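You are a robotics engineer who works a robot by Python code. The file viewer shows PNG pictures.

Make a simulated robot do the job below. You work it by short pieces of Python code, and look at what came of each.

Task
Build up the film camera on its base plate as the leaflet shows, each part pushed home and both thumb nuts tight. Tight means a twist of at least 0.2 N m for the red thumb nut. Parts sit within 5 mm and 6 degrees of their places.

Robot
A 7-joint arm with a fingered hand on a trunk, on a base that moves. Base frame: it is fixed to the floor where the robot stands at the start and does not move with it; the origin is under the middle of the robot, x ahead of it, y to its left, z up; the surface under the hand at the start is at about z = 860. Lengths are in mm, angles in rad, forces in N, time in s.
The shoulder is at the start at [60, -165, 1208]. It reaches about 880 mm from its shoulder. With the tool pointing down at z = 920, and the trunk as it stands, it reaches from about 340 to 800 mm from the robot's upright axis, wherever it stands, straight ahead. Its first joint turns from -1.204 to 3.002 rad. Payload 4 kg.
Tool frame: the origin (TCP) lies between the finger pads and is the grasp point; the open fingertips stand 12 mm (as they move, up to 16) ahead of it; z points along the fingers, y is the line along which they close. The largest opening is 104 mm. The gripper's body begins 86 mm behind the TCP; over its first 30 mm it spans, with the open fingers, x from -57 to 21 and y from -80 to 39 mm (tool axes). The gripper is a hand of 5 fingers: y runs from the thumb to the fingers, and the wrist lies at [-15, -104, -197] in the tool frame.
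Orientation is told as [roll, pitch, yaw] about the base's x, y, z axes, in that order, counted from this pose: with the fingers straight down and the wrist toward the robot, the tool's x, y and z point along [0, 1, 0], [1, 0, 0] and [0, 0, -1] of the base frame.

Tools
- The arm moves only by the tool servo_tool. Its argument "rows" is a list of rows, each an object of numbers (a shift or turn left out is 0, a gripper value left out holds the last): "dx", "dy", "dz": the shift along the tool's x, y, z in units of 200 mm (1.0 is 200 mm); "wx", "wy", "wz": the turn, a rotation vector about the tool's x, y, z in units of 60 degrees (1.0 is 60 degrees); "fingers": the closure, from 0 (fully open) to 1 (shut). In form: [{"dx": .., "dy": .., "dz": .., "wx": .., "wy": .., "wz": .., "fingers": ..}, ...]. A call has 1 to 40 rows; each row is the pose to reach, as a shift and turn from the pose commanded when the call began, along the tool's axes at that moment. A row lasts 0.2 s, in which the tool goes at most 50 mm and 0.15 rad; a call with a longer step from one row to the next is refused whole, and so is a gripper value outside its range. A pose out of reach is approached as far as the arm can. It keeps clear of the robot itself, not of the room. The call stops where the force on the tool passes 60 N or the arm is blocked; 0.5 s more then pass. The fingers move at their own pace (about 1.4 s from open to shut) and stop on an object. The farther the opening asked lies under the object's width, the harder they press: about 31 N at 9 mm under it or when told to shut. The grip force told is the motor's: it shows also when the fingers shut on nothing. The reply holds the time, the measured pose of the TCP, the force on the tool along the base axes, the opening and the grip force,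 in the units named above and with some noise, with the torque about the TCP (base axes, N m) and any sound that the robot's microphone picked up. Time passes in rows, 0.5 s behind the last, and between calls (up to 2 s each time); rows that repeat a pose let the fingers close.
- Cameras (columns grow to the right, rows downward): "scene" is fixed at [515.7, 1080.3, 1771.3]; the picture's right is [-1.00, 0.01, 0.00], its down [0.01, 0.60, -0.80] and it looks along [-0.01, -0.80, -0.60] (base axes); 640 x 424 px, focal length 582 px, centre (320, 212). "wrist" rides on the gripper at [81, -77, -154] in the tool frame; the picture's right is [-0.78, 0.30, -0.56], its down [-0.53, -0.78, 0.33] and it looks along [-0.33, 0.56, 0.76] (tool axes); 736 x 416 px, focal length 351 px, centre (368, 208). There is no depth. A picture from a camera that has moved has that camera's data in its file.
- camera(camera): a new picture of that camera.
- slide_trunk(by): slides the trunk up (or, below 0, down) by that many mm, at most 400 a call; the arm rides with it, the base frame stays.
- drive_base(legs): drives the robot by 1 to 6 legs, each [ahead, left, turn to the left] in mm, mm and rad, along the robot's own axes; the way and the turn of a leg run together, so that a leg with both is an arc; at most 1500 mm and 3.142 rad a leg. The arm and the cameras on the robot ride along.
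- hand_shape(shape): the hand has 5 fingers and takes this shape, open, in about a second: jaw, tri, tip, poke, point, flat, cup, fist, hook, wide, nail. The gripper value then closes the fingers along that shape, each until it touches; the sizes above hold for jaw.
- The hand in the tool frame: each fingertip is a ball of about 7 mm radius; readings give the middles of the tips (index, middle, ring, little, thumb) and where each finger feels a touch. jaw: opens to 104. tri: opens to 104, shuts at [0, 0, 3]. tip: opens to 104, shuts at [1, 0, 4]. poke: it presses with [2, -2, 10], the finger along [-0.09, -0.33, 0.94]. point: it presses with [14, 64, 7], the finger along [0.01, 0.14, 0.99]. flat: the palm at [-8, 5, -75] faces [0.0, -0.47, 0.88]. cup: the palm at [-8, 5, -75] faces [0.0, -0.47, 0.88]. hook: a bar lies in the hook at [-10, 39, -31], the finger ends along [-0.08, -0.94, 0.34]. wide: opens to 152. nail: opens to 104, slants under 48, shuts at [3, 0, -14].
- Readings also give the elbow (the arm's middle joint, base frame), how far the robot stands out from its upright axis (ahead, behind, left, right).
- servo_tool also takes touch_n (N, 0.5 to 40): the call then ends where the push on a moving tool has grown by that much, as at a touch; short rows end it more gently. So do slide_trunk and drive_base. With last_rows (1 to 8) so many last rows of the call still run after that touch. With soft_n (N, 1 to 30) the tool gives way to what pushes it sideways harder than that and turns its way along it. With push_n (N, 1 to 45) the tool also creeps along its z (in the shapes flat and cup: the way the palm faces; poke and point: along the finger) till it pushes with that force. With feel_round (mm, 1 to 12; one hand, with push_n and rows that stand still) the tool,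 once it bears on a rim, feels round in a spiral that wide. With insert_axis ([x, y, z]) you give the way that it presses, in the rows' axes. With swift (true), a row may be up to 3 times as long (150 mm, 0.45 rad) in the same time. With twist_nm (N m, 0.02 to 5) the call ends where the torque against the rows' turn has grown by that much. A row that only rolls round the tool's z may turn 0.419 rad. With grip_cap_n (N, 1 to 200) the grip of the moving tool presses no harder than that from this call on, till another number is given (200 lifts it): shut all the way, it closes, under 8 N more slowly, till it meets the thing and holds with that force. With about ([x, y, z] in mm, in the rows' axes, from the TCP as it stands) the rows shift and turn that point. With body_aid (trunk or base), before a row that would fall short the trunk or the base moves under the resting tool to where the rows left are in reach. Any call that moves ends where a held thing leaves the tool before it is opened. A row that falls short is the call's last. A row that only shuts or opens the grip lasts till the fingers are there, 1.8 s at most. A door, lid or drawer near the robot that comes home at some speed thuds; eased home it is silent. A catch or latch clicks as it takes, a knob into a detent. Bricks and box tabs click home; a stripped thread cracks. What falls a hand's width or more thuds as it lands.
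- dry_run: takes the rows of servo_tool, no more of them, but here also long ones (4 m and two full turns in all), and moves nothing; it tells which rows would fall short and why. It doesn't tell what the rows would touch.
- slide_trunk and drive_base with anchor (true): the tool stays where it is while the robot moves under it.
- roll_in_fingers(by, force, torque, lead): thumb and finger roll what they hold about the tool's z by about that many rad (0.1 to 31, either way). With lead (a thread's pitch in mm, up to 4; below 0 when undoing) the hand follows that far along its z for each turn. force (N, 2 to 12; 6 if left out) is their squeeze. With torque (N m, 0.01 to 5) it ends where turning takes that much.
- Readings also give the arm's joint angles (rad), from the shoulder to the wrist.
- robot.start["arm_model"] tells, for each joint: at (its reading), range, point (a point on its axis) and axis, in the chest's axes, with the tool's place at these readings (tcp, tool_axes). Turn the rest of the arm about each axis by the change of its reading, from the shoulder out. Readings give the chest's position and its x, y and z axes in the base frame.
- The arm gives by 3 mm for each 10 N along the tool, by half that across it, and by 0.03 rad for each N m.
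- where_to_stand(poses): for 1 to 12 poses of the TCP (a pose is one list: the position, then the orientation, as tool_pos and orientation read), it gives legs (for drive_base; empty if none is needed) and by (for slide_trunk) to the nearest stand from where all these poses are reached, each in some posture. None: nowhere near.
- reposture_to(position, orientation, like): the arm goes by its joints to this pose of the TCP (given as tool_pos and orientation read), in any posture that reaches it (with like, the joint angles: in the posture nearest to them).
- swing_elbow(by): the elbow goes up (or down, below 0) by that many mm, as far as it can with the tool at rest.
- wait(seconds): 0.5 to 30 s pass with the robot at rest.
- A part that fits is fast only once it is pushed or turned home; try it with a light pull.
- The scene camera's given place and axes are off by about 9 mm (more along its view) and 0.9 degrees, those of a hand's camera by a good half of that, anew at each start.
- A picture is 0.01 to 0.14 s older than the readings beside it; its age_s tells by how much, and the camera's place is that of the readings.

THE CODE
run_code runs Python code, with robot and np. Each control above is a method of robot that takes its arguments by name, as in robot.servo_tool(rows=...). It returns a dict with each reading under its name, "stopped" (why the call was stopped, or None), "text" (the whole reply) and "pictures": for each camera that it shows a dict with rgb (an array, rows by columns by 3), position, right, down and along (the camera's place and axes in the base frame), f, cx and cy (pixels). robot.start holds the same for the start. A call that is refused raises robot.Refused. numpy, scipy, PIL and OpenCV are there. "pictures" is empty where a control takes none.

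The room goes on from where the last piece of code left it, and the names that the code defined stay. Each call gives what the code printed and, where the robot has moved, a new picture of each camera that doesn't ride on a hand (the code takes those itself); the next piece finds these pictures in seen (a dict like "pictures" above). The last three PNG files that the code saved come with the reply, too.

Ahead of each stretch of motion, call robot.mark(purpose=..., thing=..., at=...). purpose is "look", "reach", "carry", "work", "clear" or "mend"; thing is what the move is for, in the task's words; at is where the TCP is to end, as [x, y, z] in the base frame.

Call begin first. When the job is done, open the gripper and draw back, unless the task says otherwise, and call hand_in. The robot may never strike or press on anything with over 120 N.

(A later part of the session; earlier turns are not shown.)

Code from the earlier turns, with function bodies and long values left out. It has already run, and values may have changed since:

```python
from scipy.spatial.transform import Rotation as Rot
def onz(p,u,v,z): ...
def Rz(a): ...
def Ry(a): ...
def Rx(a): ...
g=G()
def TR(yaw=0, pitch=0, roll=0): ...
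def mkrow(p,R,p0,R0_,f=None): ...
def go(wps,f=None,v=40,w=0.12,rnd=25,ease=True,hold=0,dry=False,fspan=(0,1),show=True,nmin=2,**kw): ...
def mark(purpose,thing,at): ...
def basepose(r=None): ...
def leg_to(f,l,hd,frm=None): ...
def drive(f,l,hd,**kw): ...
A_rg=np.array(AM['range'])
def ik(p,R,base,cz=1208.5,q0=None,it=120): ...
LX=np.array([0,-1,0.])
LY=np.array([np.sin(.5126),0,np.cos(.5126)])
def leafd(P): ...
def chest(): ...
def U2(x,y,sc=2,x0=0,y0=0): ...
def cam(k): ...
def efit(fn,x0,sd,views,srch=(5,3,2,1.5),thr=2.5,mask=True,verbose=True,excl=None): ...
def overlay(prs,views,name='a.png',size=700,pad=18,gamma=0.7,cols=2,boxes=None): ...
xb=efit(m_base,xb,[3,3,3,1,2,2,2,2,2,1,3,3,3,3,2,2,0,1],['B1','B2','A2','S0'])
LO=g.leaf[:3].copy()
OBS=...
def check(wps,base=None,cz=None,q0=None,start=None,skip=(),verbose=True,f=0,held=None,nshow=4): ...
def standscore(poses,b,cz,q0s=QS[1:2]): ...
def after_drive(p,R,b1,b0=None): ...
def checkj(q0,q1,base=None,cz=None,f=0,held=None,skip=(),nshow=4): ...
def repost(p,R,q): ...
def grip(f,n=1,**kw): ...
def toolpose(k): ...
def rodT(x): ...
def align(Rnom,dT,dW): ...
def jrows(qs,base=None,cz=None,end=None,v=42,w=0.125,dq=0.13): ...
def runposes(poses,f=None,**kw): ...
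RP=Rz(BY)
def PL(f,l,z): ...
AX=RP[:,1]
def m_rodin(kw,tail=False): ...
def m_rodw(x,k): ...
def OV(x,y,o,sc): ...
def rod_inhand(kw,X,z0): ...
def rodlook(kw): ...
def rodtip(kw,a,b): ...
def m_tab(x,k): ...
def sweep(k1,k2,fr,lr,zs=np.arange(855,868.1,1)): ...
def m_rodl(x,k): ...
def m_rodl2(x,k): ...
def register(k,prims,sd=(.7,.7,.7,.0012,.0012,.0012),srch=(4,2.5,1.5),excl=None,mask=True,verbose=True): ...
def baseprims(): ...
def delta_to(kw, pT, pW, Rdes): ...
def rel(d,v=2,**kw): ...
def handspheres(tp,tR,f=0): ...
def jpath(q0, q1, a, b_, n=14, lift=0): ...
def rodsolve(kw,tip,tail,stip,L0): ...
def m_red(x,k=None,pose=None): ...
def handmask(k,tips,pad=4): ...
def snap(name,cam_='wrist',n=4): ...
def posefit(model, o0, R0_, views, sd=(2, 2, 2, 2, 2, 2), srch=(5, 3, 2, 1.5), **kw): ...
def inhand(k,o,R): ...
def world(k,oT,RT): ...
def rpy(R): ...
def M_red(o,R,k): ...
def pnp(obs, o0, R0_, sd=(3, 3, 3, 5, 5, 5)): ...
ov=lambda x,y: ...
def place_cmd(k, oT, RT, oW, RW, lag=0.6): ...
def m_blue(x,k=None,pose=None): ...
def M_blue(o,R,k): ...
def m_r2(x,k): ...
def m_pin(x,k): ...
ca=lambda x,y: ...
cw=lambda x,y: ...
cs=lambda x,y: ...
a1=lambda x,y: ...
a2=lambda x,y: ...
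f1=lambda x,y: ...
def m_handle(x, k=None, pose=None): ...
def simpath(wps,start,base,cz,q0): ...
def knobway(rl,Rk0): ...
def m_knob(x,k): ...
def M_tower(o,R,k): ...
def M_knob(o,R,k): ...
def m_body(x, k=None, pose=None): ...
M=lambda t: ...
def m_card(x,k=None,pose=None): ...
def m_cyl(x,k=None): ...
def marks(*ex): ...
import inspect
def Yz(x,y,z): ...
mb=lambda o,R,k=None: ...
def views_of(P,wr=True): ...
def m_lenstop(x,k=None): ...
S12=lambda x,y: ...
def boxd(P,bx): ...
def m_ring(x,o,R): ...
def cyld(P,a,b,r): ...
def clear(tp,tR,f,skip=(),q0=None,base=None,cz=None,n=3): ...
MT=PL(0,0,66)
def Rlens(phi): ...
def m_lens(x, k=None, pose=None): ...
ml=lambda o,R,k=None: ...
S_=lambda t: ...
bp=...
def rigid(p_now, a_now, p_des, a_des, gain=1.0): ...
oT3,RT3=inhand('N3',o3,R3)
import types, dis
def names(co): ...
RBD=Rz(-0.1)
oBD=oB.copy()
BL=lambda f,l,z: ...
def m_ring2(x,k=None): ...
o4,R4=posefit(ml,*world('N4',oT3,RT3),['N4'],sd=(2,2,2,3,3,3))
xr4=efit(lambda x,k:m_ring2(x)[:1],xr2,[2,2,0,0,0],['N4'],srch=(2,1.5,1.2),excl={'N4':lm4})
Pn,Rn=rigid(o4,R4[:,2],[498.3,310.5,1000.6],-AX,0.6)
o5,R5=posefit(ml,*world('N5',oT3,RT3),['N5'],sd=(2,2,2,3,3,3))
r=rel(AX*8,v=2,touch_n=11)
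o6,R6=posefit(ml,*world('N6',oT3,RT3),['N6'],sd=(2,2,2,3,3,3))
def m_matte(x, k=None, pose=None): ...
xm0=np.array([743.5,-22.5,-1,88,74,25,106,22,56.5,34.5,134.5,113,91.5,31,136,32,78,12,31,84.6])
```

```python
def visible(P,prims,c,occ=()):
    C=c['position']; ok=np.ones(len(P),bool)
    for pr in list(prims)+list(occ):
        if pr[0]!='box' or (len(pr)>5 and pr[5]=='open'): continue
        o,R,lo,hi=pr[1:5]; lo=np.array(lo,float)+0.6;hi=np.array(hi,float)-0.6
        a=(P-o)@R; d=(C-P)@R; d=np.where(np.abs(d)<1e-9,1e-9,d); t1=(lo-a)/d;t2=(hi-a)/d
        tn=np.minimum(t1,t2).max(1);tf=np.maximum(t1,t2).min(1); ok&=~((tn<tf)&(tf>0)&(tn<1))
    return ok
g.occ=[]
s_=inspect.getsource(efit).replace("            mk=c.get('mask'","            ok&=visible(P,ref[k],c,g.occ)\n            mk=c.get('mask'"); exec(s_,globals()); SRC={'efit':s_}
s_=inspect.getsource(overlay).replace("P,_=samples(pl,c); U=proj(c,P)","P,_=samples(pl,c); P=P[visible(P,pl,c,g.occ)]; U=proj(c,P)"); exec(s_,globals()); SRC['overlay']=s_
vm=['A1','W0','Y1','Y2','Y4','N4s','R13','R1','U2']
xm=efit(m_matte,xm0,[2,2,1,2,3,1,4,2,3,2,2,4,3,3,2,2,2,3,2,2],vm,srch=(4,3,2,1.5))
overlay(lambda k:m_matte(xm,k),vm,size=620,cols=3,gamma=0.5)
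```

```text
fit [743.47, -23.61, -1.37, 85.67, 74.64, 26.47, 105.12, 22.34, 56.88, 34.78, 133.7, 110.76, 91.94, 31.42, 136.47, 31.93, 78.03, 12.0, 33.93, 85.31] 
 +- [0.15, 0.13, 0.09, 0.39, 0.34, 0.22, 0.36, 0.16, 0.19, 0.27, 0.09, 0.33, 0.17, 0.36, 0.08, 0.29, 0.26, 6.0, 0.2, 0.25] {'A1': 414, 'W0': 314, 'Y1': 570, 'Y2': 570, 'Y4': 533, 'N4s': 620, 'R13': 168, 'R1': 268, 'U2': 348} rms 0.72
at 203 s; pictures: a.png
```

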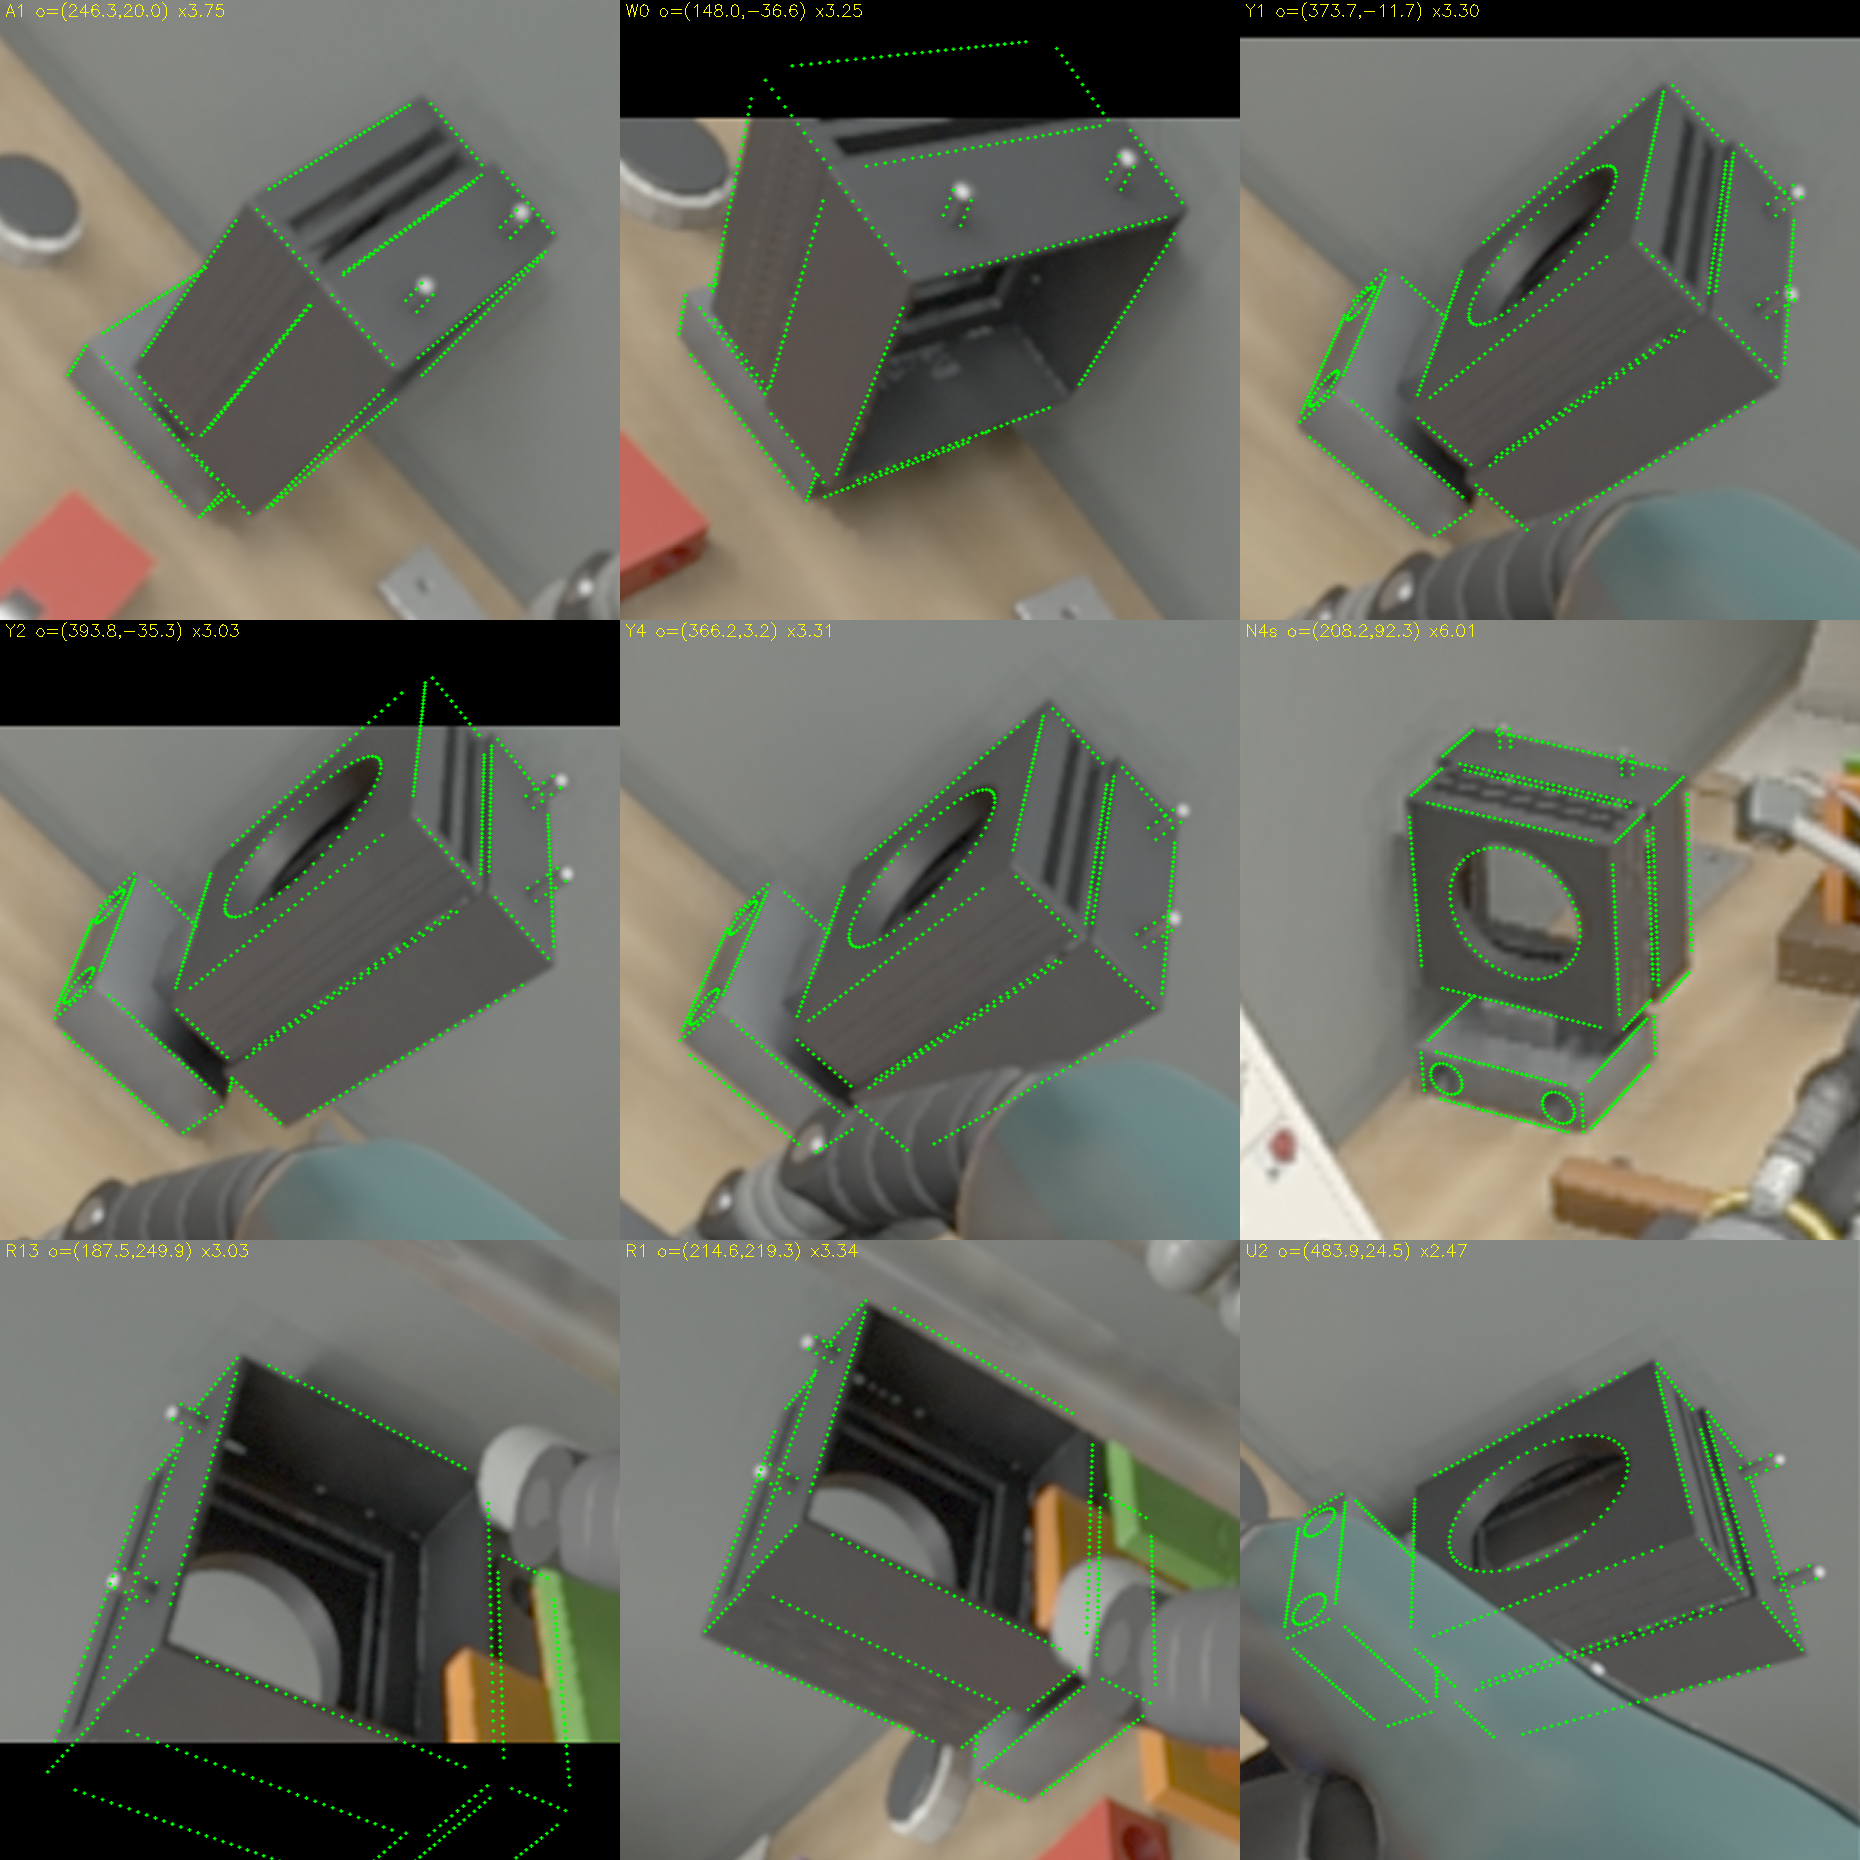

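```python
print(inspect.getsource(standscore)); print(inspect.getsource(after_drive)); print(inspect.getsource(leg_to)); print(basepose(),chest())
oM=np.array([xm[0],xm[1],872.5]); RM=Rz(xm[2])
def Rmat(tilt): return Ry(-tilt)@TR(90)
gM=np.array([0,-57.1,126.5])     # between the tips, in the matte box's frame
oMp=PL(0,-76,-14.7)
def mgrasp(o,R,tilt=15): Rt=R@Rmat(tilt); return o+R@gM-Rt[:,2]*3.3,Rt
keys=dict(mpick=mgrasp(oM,RM),mplace=mgrasp(oMp,RP),mpre=mgrasp(oMp-AX*105,RP),
 fpick=([612,-239,985],TR(95,0,0)),fpre=([497.6,200,1185],TR(90)),fplace=([497.6,200,1070],TR(90)),
 flag=([455,-185,905],TR(100)),flagp=([497.6,165,1100],TR(90)),card=([724,154,870],TR(20,20)),bat=([397,-263,925],TR(-12)),batp=([497.6,466,1060],TR(80)),
 plate=([760,-200,868],TR(0,15)),platep=([515,385,1075],TR(0,15)),nut=([515,430,1060],TR(20)),nut2=([596,-142,868],TR(0)),hand=([607,39,875],TR(60)),handp=([515,385,1150],TR(0)))
res_=[]
for bf in(-20,10):
  for bl in(60,110,160):
    for hd in(0,15,30):
        ms={}
        for k,(p,R) in keys.items():
            q,e,pts=ik(p,R,(bf,bl,hd),1225,[1.1,1.0,-1.4,1.5,0.9,-1.0,0.5]); m=np.minimum(q-A_rg[:,0],A_rg[:,1]-q); m[3]=min(m[3],(q[3]-0.3)); ms[k]=-round(e,2) if e>2e-3 else round(m.min(),2)
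        print(bf,bl,hd,sorted([(float(v),k) for k,v in ms.items()])[:5])
```

```text
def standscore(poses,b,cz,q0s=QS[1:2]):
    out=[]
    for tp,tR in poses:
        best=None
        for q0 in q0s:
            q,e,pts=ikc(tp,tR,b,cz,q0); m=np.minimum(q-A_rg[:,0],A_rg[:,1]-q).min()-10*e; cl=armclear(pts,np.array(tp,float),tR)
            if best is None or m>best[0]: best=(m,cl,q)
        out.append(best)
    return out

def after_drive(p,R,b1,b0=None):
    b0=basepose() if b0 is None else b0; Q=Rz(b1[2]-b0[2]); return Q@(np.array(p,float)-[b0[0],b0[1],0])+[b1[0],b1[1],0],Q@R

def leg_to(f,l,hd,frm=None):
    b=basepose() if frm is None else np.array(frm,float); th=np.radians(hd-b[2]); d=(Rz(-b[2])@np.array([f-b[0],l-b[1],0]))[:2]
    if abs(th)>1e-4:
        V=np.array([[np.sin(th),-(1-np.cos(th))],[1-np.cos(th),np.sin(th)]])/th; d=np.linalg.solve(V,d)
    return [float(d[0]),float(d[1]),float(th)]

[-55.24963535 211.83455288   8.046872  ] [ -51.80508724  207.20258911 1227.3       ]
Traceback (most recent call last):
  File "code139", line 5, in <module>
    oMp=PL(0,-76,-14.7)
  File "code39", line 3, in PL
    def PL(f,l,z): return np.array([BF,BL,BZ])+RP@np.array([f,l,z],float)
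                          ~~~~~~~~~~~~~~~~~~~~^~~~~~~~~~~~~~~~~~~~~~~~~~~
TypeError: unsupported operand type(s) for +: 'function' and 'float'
at 203 s; pictures: none, as the robot has not moved
```

```python
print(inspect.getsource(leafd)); print(LO,LX,LY)
for k,v in list(globals().items()):
    if isinstance(v,types.FunctionType) and v.__globals__ is globals():
        hit=names(v.__code__)&{'LN','BL','RB','c','d','oB','pz_','tp_','Gk','BA'}
        if hit: print(k,hit)
import linecache
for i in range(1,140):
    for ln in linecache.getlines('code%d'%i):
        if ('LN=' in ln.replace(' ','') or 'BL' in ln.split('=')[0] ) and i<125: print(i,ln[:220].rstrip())
```

```text
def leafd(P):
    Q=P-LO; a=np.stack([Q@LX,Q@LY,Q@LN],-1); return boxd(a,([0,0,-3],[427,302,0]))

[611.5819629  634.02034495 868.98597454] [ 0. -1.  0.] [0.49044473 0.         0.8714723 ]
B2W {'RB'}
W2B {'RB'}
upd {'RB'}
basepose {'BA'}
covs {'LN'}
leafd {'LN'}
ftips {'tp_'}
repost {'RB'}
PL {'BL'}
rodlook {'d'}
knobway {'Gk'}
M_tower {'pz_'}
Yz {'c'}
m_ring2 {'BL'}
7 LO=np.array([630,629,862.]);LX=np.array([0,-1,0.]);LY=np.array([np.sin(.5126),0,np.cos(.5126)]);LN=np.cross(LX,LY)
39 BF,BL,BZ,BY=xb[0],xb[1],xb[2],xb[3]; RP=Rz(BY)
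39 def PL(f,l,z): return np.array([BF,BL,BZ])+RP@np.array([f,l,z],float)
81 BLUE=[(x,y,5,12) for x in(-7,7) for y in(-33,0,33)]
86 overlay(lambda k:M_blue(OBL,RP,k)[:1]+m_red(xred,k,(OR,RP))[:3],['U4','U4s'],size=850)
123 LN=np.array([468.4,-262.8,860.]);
at 203 s; pictures: none, as the robot has not moved
```

```python
BL=xb[1]; LN=np.cross(LX,LY); LENS0=np.array([468.4,-262.8,860.])
BD=lambda f,l,z:oBD+RBD@np.array([f,l,z],float)
def m_ring2(x,k=None): 
    df,dz,ro,ri,d=x; return [('circ',BD(df,-60-d,dz),RBD[:,1],ro),('circ',BD(df,-60-d,dz),RBD[:,1],ri)]
g.const={k:np.array(globals()[k],float).copy() for k in('RB','BL','BF','BZ','LN','LO','LX','LY','R0','RP','AX','BA','oBD','RBD','A_rg')}
def guard():
    for k,v in g.const.items(): assert not callable(globals()[k]) and np.array_equal(np.array(globals()[k],float),v),k
_go0=go
def go(*a,**k): guard(); return _go0(*a,**k)
oMp=PL(0,-76,-14.7)
def mgrasp(o,R,tilt=15): Rt=R@Rmat(tilt); return o+R@gM-Rt[:,2]*3.3,Rt
keys=dict(mpick=mgrasp(oM,RM),mplace=mgrasp(oMp,RP),mpre=mgrasp(oMp-AX*105,RP),
 fpick=([612,-239,985],TR(95,0,0)),fpre=([497.6,200,1185],TR(90)),fplace=([497.6,200,1070],TR(90)),
 flag=([455,-185,905],TR(100)),flagp=([497.6,165,1100],TR(90)),card=([724,154,870],TR(20,20)),bat=([397,-263,925],TR(-12)),batp=([497.6,466,1060],TR(80)),
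 plate=([760,-200,868],TR(0,15)),platep=([515,385,1075],TR(0,15)),nut=([515,430,1060],TR(20)),nut2=([596,-142,868],TR(0)),hand=([607,39,875],TR(60)),handp=([515,385,1150],TR(0)))
for bf in(-20,10):
  for bl in(60,110,160):
    for hd in(0,15,30):
        ms={}
        for k,(p,R) in keys.items():
            q,e,pts=ik(p,R,(bf,bl,hd),1225,[1.1,1.0,-1.4,1.5,0.9,-1.0,0.5]); m=np.minimum(q-A_rg[:,0],A_rg[:,1]-q); m[3]=min(m[3],(q[3]-0.3)); ms[k]=-round(e,2) if e>2e-3 else round(m.min(),2)
        print(bf,bl,hd,sorted([(float(v),k) for k,v in ms.items()])[:5])
```

```text
-20 60 0 [(-0.29, 'batp'), (-0.2, 'nut'), (-0.12, 'handp'), (-0.03, 'platep'), (-0.02, 'mpick')]
-20 60 15 [(0.18, 'bat'), (0.19, 'handp'), (0.2, 'platep'), (0.27, 'nut'), (0.28, 'batp')]
-20 60 30 [(0.09, 'handp'), (0.09, 'platep'), (0.17, 'bat'), (0.37, 'mpre'), (0.4, 'nut')]
-20 110 0 [(-0.04, 'mpick'), (-0.01, 'fpick'), (0.07, 'batp'), (0.09, 'nut'), (0.1, 'handp')]
-20 110 15 [(0.14, 'handp'), (0.15, 'platep'), (0.27, 'fpick'), (0.28, 'mpick'), (0.29, 'bat')]
-20 110 30 [(0.05, 'platep'), (0.06, 'handp'), (0.22, 'bat'), (0.34, 'fpick'), (0.36, 'mpre')]
-20 160 0 [(-0.18, 'mpick'), (-0.08, 'fpick'), (0.21, 'handp'), (0.23, 'platep'), (0.24, 'batp')]
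-20 160 15 [(-0.01, 'fpick'), (0.04, 'mpick'), (0.11, 'handp'), (0.12, 'platep'), (0.42, 'bat')]
-20 160 30 [(0.04, 'fpick'), (0.04, 'handp'), (0.04, 'platep'), (0.21, 'bat'), (0.35, 'nut')]
10 60 0 [(-0.16, 'batp'), (-0.14, 'nut'), (-0.06, 'handp'), (-0.03, 'platep'), (0.16, 'bat')]
10 60 15 [(0.11, 'bat'), (0.13, 'handp'), (0.13, 'platep'), (0.27, 'nut'), (0.31, 'batp')]
10 60 30 [(0.02, 'platep'), (0.03, 'handp'), (0.11, 'bat'), (0.26, 'mpre'), (0.34, 'nut')]
10 110 0 [(0.1, 'nut'), (0.11, 'batp'), (0.11, 'handp'), (0.14, 'platep'), (0.22, 'mpick')]
10 110 15 [(0.08, 'platep'), (0.09, 'handp'), (0.22, 'bat'), (0.34, 'fpick'), (0.37, 'mpre')]
10 110 30 [(0.02, 'handp'), (0.02, 'platep'), (0.15, 'bat'), (0.26, 'mpre'), (0.3, 'mplace')]
10 160 0 [(-0.06, 'mpick'), (-0.01, 'fpick'), (0.15, 'handp'), (0.15, 'platep'), (0.25, 'nut')]
10 160 15 [(0.05, 'platep'), (0.06, 'handp'), (0.23, 'fpick'), (0.36, 'bat'), (0.36, 'nut')]
10 160 30 [(0.02, 'handp'), (0.02, 'platep'), (0.14, 'bat'), (0.26, 'mplace'), (0.28, 'mpre')]
at 203 s; pictures: none, as the robot has not moved
```

```python
OBS['matte']=(oM,RM,[-56,-92,31],[56,-22,137]); OBS['mbar']=(oM,RM,[-44,-75,-12],[44,0,14]); OBS['mpins']=(oM,RM,[-35,-81,136],[35,-75,149]); OBS['mpins']=(oM,RM,[-35,-81,136],[-29,-75,149]); OBS['mpins2']=(oM,RM,[29,-81,136],[35,-75,149])
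B1=(0,110,15)
W1=(np.array([497,172,1020.]),g.cR)
print(after_drive(*W1,B1)[0])
for t in(0.33,0.66,1):
    b=basepose()+(np.array(B1)-basepose())*t; print(clear(*after_drive(*W1,b),0.25,base=b)[3])
mark('clear','lens',W1[0])
r=grip(0.25); print(r['fingertips'],r.get('touch'))
r=go([(g.cp+[0,-38,2],g.cR),W1],v=25,rnd=15)
snap('N7'); snap('N7s','scene'); register('N7',bp,sd=(1,1,1,.003,.003,.003))
o7,R7=posefit(ml,PL(0,0,70),Rx(90),['N7'],sd=(2,2,2,3,3,3)); print(o7.round(1),R7[:,2].round(3))
overlay(bp+ml(o7,R7),['N7','N7s'],size=750)
```

```text
[ 553.01038954  137.31227584 1020.        ]
[[(43, 'rodF'), (47, 'lens'), (54, 'rodN')], [(111, 'matte'), (129, 'handle'), (131, 'rodF')]]
[[(43, 'rodF'), (59, 'lens'), (66, 'rodN')], [(93, 'matte'), (121, 'mpins'), (125, 'handle')]]
[[(45, 'rodF'), (67, 'ant2'), (73, 'lens')], [(78, 'matte'), (103, 'mpins'), (123, 'teal')]]
t 206.1 p [ 496.6  234.9 1000.3] rpy [109.3  85.   17.9] F [-0.5 -0.2 -0.6] T [0.02 0.03 0.01] open 80.2 grip 0.0 | stop: None
    mean force: [0.23, -0.05, -0.57] | joints allow a turn about the tool's z of: [1.745, -6.283] | stops so far: 1
[[8.0, 45.9, 4.0], [-8.0, 46.0, 4.1], [-24.8, -6.6, -55.8], [-36.1, -8.5, -63.5], [0.2, -48.0, 2.7]] None
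t 207.6 p [ 498.1  174.3 1019.1] rpy [110.1  84.5  18.6] F [-0.2  0.   0.2] T [ 0.   -0.03  0.03] open 80.2 grip 0.0 | stop: None
    joints allow a turn about the tool's z of: [1.745, -4.363] | stops so far: 1
registered N7 [-0.45  2.73  0.75] [-0.47 -0.1  -0.31]
fit [2.72, 5.3, 1.88, 2.04, 0.0, -2.19] 
 +- [0.34, 0.72, 0.36, 0.27, 6.0, 0.26] {'N7': 222} rms 0.79
[ 500.4  330.7 1002. ] [-0.038 -0.999 -0.036]
at 208 s; pictures: scene, a.png
```

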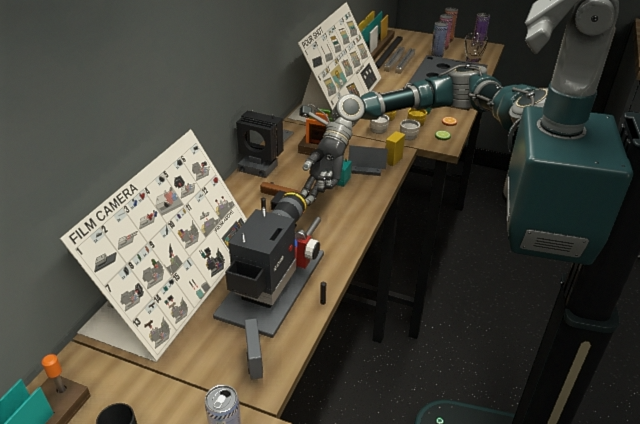

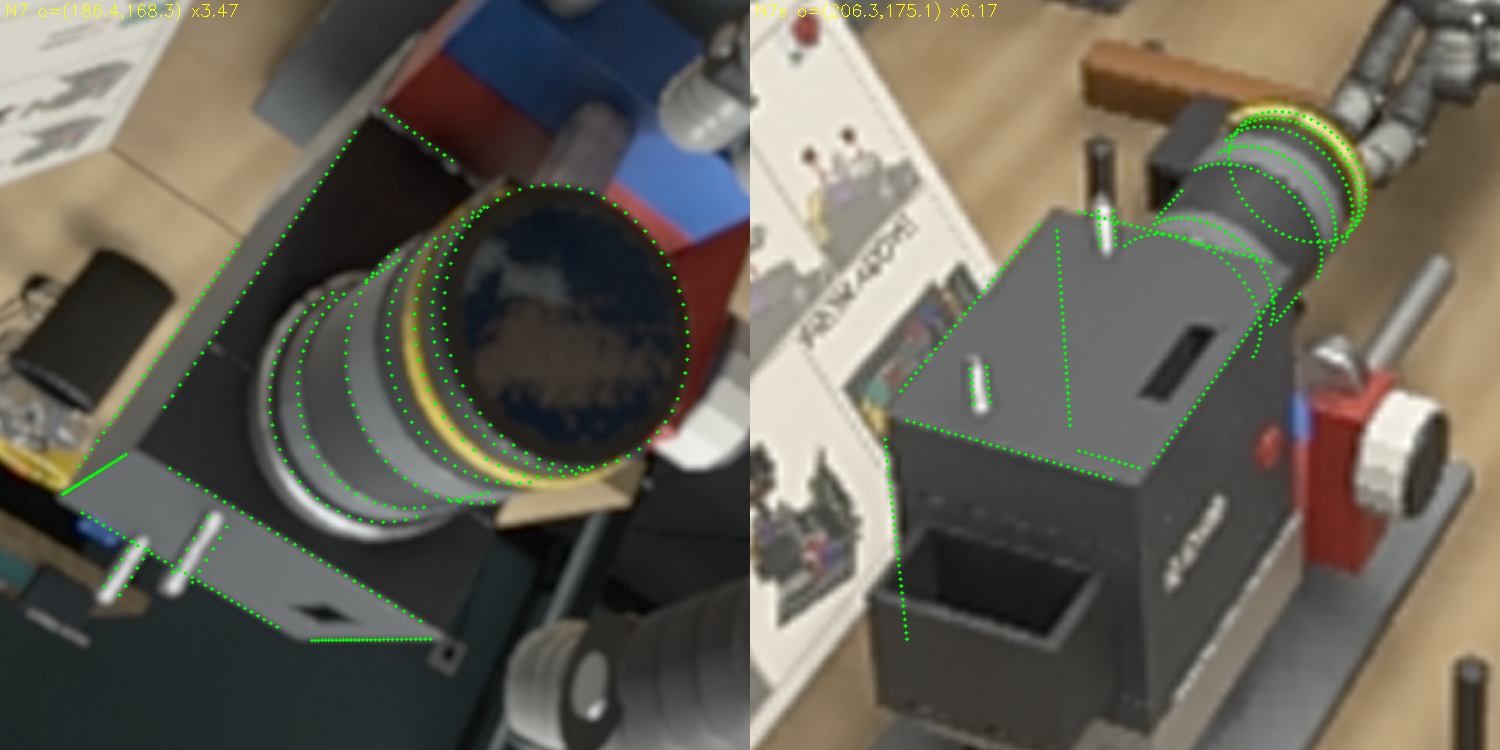

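```python
o7,R7=posefit(ml,PL(0.5,0,70.5),Rx(90),['N7','N7s'],sd=(2,2,2,3,3,3),srch=(2.5,1.5,1.2)); print(o7.round(1),R7[:,2].round(3),(o7+R7[:,2]*104).round(1))
overlay(ml(o7,R7),['N7','N7s'],size=750)
```

```text
fit [0.43, 0.64, 1.34, 1.11, -0.0, -0.18] 
 +- [0.32, 0.39, 0.31, 0.22, 6.0, 0.23] {'N7': 182, 'N7s': 218} rms 0.74
[ 498.6  326.  1001.9] [-0.003 -1.    -0.019] [498.2 222.1 999.9]
at 208 s; pictures: a.png
```

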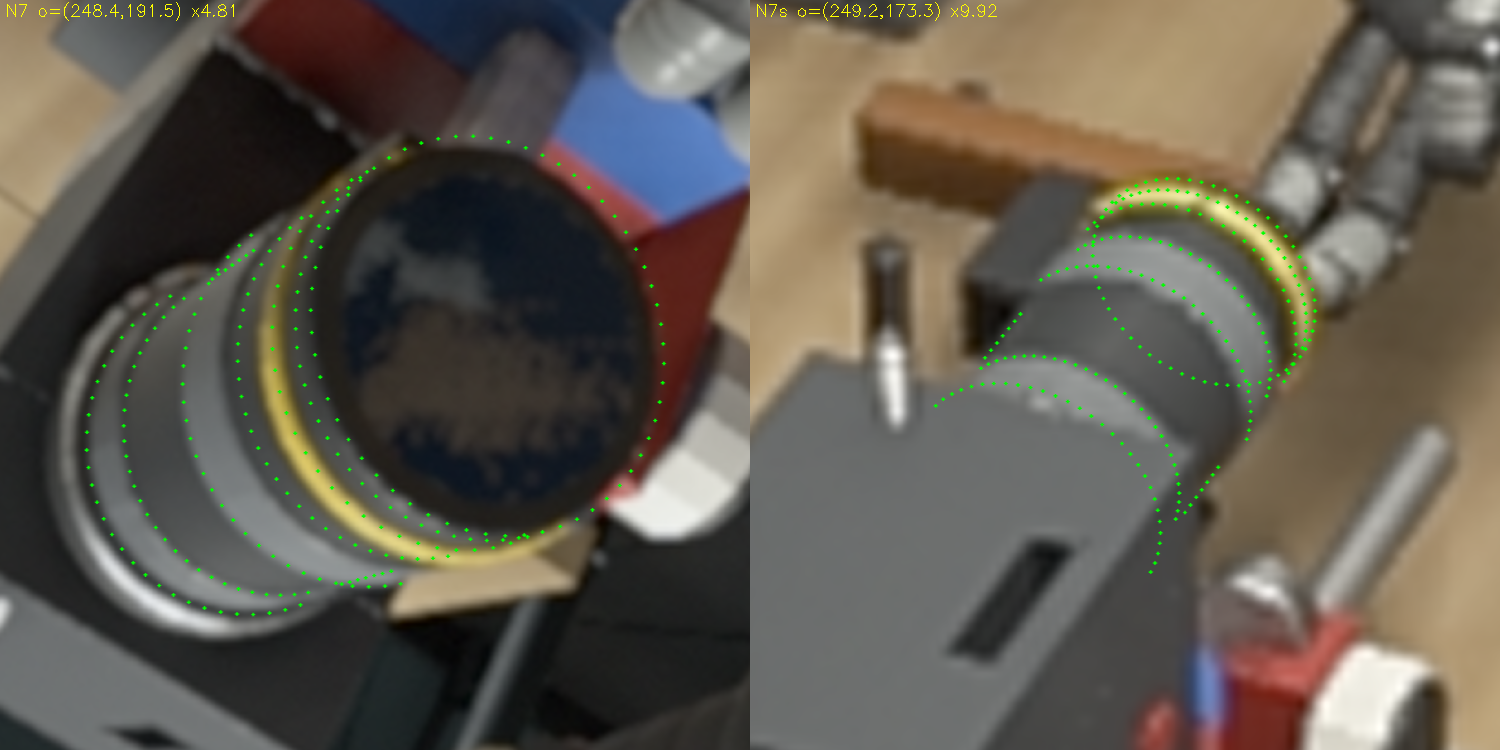

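```python
Gm,Rg=mgrasp(oM,RM); print(Gm)
mark('reach','matte box',Gm)
drive(*B1)
Hm=Gm+[-12,0,48]
q1,e,pts=ik(Hm,Rg,basepose(),chest()[2],[1.1,1.0,-1.4,1.5,0.9,-1.0,0.0]); print(g.q,q1.round(2),e,pts[3].round())
wj=jpath(g.q,q1,(g.cp,g.cR),(Hm,Rg),n=10,lift=25)
for p,R in wj: print(p.round(),R[:,2].round(2),R[:,1].round(2))
check(wj[1:],f=0.1); go(wj[1:],dry=True)
```

```text
[ 741.25639103  -80.67832976 1002.18755523]
t 209.4 p [ 554.1  137.9 1019.6] rpy [110.8  84.4  26. ] F [-1.  -0.7 -0.4] T [-0.01 -0.    0.03] open 80.2 grip 0.1 | stop: None
    stops so far: 1
base [  1.3 112.7  14.9]
[ 1.016  1.117 -1.18   1.733  2.14  -0.883  1.932] [ 1.4   0.93 -1.14  0.9   1.9  -1.37 -1.46] 7.014776116480591e-05 [ 375. -224. 1199.]
[ 554.  138. 1020.] [-0.09  1.    0.03] [ 0.09  0.04 -1.  ]
[ 572.  124. 1033.] [-0.28  0.96 -0.07] [ 0.4   0.05 -0.92]
[ 588.  107. 1042.] [-0.42  0.88 -0.23] [ 0.64  0.11 -0.76]
[ 605.   85. 1047.] [-0.49  0.76 -0.42] [ 0.8   0.22 -0.55]
[ 623.   60. 1049.] [-0.5   0.62 -0.61] [ 0.87  0.37 -0.34]
[ 642.   33. 1049.] [-0.44  0.45 -0.78] [ 0.83  0.54 -0.15]
[ 664.    3. 1048.] [-0.31  0.29 -0.9 ] [ 0.7   0.71 -0.01]
[ 686.  -26. 1047.] [-0.14  0.15 -0.98] [0.51 0.86 0.06]
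[ 708.  -55. 1047.] [ 0.06  0.05 -1.  ] [0.27 0.96 0.06]
[ 729.  -81. 1050.] [ 0.26 -0.01 -0.97] [0.02 1.   0.  ]
ik err 0.000 margin (0.57, 6) q [ 1.31  0.9  -0.93  0.9   1.76 -1.43 -1.44] elbow [ 378. -217. 1181.]
    arm [('wall', 44, 22, 0.98), ('matte', 75, 22, 0.38), ('mpins', 85, 22, 0.62), ('mpins2', 108, 22, 0.76)]
    hand [('mpins', 16, 52, 0.86), ('matte', 23, 52, 0.83), ('wall', 34, 44, 0.98), ('rodF', 40, 13, 0.0)]
29 rows: would fall short: row 28 (row 28: the arm is stretched; short by 9.0 mm and 5.306 rad; another posture of the arm reaches the last pose; with body_aid the robot looks for a place from which the rows are in reach)
fingertips at the last pose, as now bent (base frame): [[655.0, -310.0, 1044.0], [669.0, -317.0, 1048.0], [649.0, -365.0, 1109.0], [658.0, -370.0, 1119.0], [624.0, -398.0, 1047.0]]
at 209 s; pictures: scene
```

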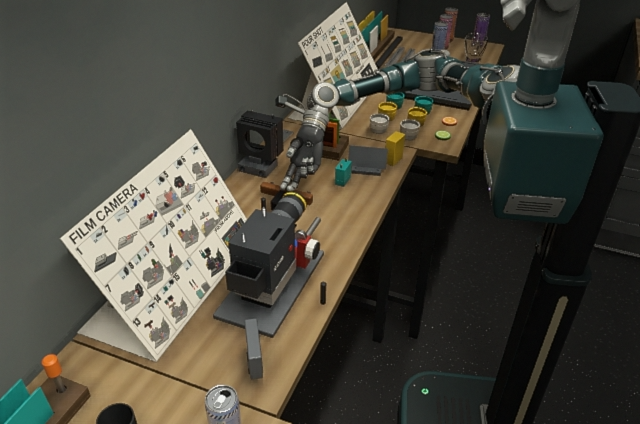

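```python
def mkrows(poses,p0,R_,fs=None):
    rows=[];pv=np.zeros(3)
    for i,(p,R) in enumerate(poses):
        r=mkrow(p,R,p0,R_,None if fs is None else fs[i]); v=np.array([r['wx'],r['wy'],r['wz']])*np.pi/3; n=np.linalg.norm(v)
        if n>1e-6:
            v2=v*(1-2*np.pi/n)
            if np.linalg.norm(v2-pv)<np.linalg.norm(v-pv): v=v2
        pv=v; r['wx'],r['wy'],r['wz']=[float(a) for a in v*3/np.pi]; rows.append(r)
    return rows
s_=inspect.getsource(_go0).replace('def go(','def _go0(').replace("rows=[mkrow(*poses[i],g.cp,g.cR) for i in idx])","rows=mkrows([poses[i] for i in idx],g.cp,g.cR))").replace("rows=[mkrow(*poses[i],g.cp,g.cR,fs[i]) for i in range(k,min(n,k+40))]","rows=mkrows(poses[k:k+40],g.cp,g.cR,fs[k:k+40])")
print(s_[:200]); exec(s_,globals()); SRC['go']=s_
wj=jpath(g.q,q1,(g.cp,g.cR),(Hm,Rg),n=10,lift=35)
r=go(wj[1:],dry=True,w=0.125)
if 'every row is in reach' in r['text']:
    r=go(wj[1:],v=40,w=0.125,f=0.1)
    snap('M1'); snap('M1s','scene'); overlay(lambda k:m_matte(xm,k),['M1'],size=900,gamma=0.5,boxes={'M1':(130,100,480,416)}); print(g.q)
```

```text
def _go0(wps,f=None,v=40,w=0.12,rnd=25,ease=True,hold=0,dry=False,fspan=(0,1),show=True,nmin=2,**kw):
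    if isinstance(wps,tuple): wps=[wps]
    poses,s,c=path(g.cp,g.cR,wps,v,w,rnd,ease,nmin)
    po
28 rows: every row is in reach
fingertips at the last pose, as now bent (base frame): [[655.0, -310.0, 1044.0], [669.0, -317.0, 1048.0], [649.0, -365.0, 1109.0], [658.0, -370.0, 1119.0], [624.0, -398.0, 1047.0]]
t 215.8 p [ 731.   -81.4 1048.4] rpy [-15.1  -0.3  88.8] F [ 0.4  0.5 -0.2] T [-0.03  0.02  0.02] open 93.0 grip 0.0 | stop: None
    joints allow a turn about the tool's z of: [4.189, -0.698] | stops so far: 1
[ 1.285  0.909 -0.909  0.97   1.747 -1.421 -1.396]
at 216 s; pictures: scene, a.png
```

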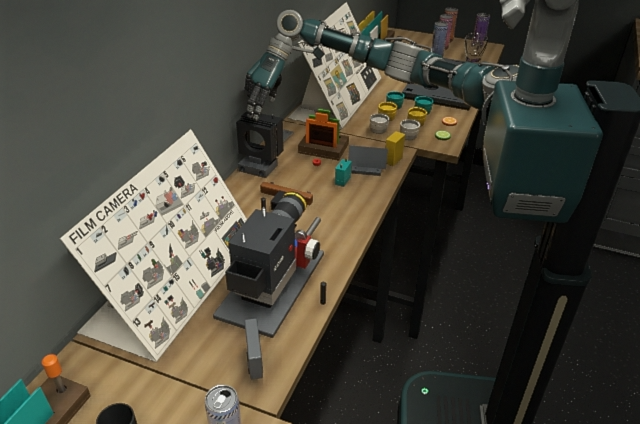

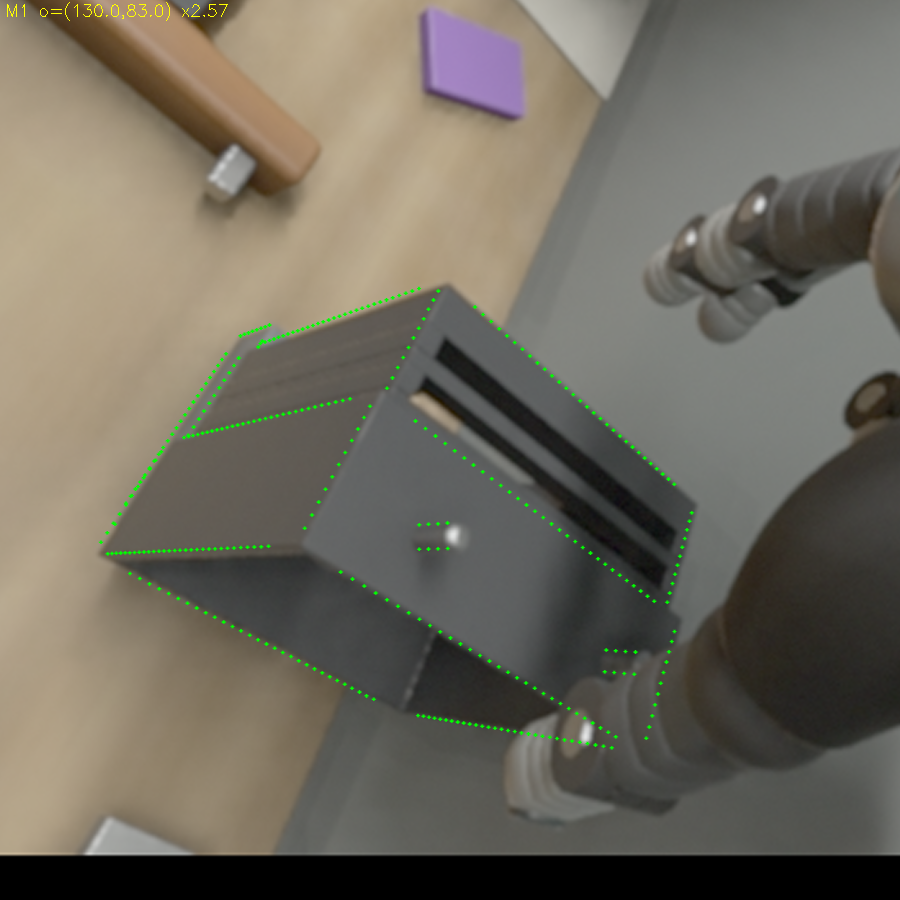

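```python
register('M1',marks('nut2','ant1','nut1','ant2')+m_matte(xm,'M1'))
xm2=efit(m_matte,xm,[.5,.5,.3,1,1,1,2,1,1,1,1,2,1,1,1,1,1,3,.5,.5],vm+['M1'],srch=(2.5,1.5))
c=cam('M1'); oM=np.array([xm2[0],xm2[1],872.5]); RM=Rz(xm2[2]); xm=xm2
for p in [(446,339),(436,357),(668,551),(677,530),(424,375),(411,397),(660,588),(667,568)]:
    print(((onz(c,*U2(*OV(*p,(130,83),2.57)),872.5+xm[10])-oM)@RM).round(1))
Gm,Rg=mgrasp(oM,RM); d_=g.cal['view']['M1'][:3]; print(Gm,d_)
r=go([(Gm-d_+[-4,0,18],Rg),(Gm-d_+[-1.5,0,-0.5],Rg)],v=10,rnd=8,touch_n=5)
if not r['stopped']:
    r=grip(1.0,grip_cap_n=200); print(r['fingertips'])
snap('M2'); mm_=lambda o,R,k=None:m_matte(xm,k,(o,R))
o2,R2=posefit(mm_,oM,RM,['M2']); overlay(lambda k:mm_(o2,R2,k),['M2'],size=900,gamma=0.5,boxes={'M2':(150,100,480,416)})
```

```text
registered M1 [-0.82 -0.26  0.19] [-0.09  0.05 -0.03]
fit [743.57, -23.61, -1.39, 85.84, 74.64, 26.52, 104.89, 22.39, 56.54, 34.69, 133.72, 111.24, 91.87, 31.49, 136.55, 31.97, 78.08, 12.0, 33.97, 85.29] 
 +- [0.13, 0.13, 0.07, 0.32, 0.33, 0.21, 0.29, 0.15, 0.18, 0.26, 0.08, 0.28, 0.15, 0.32, 0.07, 0.28, 0.24, 6.0, 0.2, 0.24] {'A1': 421, 'W0': 314, 'Y1': 561, 'Y2': 570, 'Y4': 536, 'N4s': 620, 'R13': 169, 'R1': 275, 'U2': 348, 'M1': 295} rms 0.70
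[-45.8 -34.7 133.7]
[-46.  -40.1 133.7]
[ 46.7 -41.1 133.7]
[ 48.  -33.9 133.7]
[-46.6 -45.6 133.7]
[-47.  -51.9 133.7]
[ 47.7 -51.7 133.7]
[ 48.3 -45.5 133.7]
[ 741.32648869  -80.67543858 1002.18755523] [-0.82005077 -0.26154435  0.19324566]
t 218.3 p [ 739.7  -80.9 1001.2] rpy [-15.    0.1  88.8] F [0.  0.4 0.6] T [ 0.    0.02 -0.01] open 93.0 grip 0.1 | stop: None
    joints allow a turn about the tool's z of: [4.014, -0.524] | stops so far: 1
t 220.0 p [741.5 -81.6 999.9] rpy [-15.    0.   88.8] F [0.7 2.1 0.6] T [ 0.28 -0.03 -0.03] open 60.9 grip 30.6 | stop: None
    mean force: [-0.04, 0.38, 0.2] | touch: [[8.8, 36.3, 4.0], [-9.0, 36.1, 3.0], -, -, [-0.3, -34.0, -9.7]] | joints allow a turn about the tool's z of: [4.014, -0.524] | stops so far: 1
[[9.3, 40.1, 4.9], [-8.7, 40.3, 3.3], [-24.8, -6.7, -58.0], [-36.3, -8.3, -64.3], [0.6, -35.1, 3.9]]
fit [0.19, -0.17, -0.51, -0.03, 0.13, 0.3] 
 +- [0.19, 0.19, 0.44, 0.12, 0.09, 0.12] {'M2': 246} rms 0.53
at 220 s; pictures: scene, a.png
```

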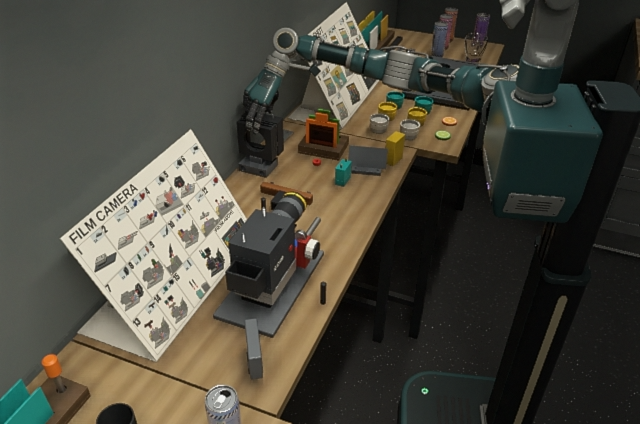

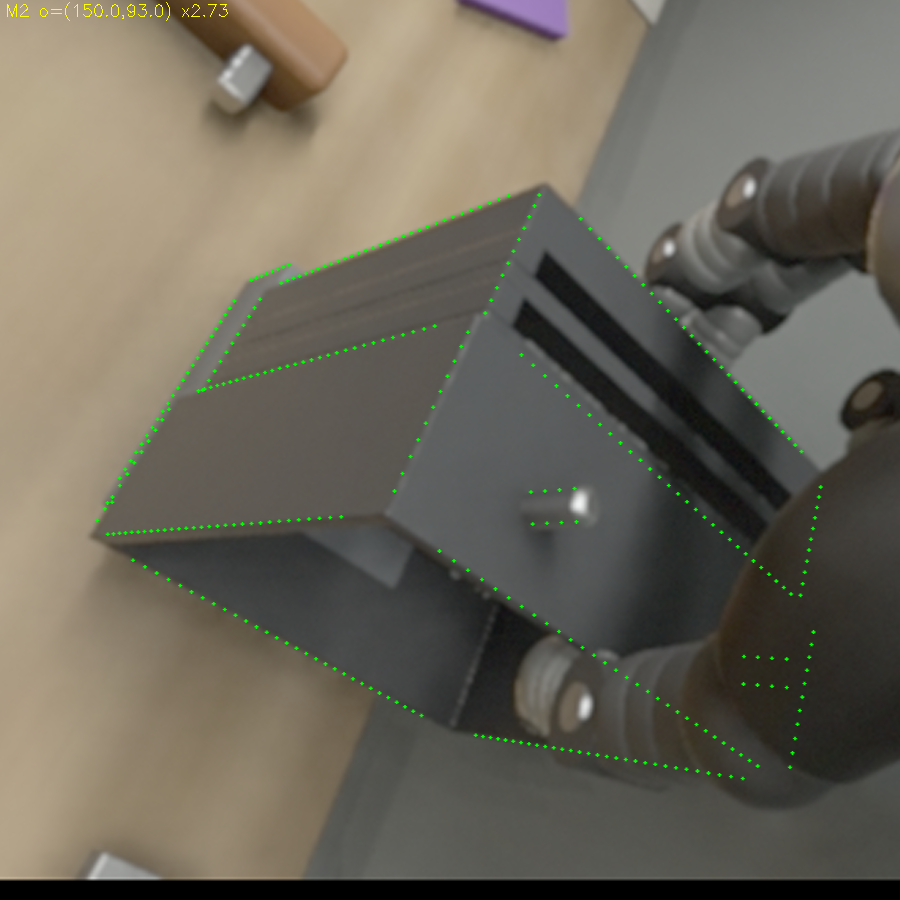

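```python
oTm,RTm=inhand('M2',o2,R2); print(oTm.round(1))
def held_box(oT,RT,boxes,step=18,r=1):
    S=[]
    for lo,hi in boxes:
        ax=[np.linspace(lo[i]+r,hi[i]-r,max(2,int((hi[i]-lo[i])/step)+1)) for i in range(3)]
        G=np.stack(np.meshgrid(*ax),-1).reshape(-1,3); S.append(G)
    G=np.vstack(S)@RT.T+oT; return np.c_[G,np.full(len(G),r)]
def tool_for(oT,RT,oW,RW): Rd=RW@RT.T; return np.array(oW,float)-Rd@oT,Rd
hm=held_box(oTm,RTm,[([-44,-75,-12.5],[44,0,14]),([-56,-92,31],[56,-22,137])])
Ppre,Rpre=tool_for(oTm,RTm,PL(0,-170-22,-16),RP); print(Ppre)
wm=[(g.cp+[-8,0,35],g.cR),([620,-5,1062],Rpre),(Ppre+[12,-15,6],Rpre),(Ppre,Rpre)]
check(wm,held=hm,skip=('matte','mbar','mpins','mpins2'),f=0.4)
mark('carry','matte box',tool_for(oTm,RTm,oMp,RP)[0])
r=go([wm[0]],v=15)
snap('M3'); o3,R3=posefit(mm_,*world('M3',oTm,RTm),['M3'],sd=(3,3,3,4,4,4),srch=(7,5,3,2,1.5)); oT3,RT3=inhand('M3',o3,R3); print(oT3.round(1),Rot.from_matrix(R3).as_euler('xyz',degrees=True).round(2))
overlay(lambda k:mm_(o3,R3,k),['M3'],size=900,gamma=0.5,boxes={'M3':(150,100,480,416)})
```

```text
[ 31.3  57.6 123.4]
[ 494.90393087   75.70569591 1041.36973352]
ik err 0.000 margin (0.39, 4) q [ 1.03  1.22 -0.92  2.12  1.59 -1.09 -0.57] elbow [ 297. -299. 1171.]
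    arm [('wall', 35, 22, 0.0), ('tabs', 134, 23, 0.0), ('leaf2_14', 142, 16, 0.0), ('leaf2_13', 147, 16, 0.0)]
    hand [('wall', 25, 44, 0.0), ('lens', 99, 0, 0.93), ('rodN', 112, 0, 0.93), ('filt', 115, 52, 0.0)]
    held [('wall', 3, 217, 0.0), ('table', 12, 48, 0.0), ('handle', 14, 8, 0.93), ('rodN', 22, 43, 0.93)]
t 221.1 p [ 733.3  -80.5 1037.3] rpy [-15.2  -0.1  88.8] F [-0.5  0.4 -3.2] T [ 0.16 -0.03  0.  ] open 22.3 grip 31.2 | stop: None
    touch: [[8.8, 21.2, -8.0], [-9.5, 15.0, -2.0], -, -, [5.9, -21.3, -61.2]] | joints allow a turn about the tool's z of: [4.189, -0.524] | stops so far: 1
fit [-3.21, 1.1, 2.84, 0.99, 0.75, -0.35] 
 +- [0.61, 0.44, 0.95, 0.35, 0.22, 0.26] {'M3': 66} rms 0.59
[ 33.6  58.6 119.9] [ 1.01  0.7  -1.4 ]
at 221 s; pictures: scene, a.png
```

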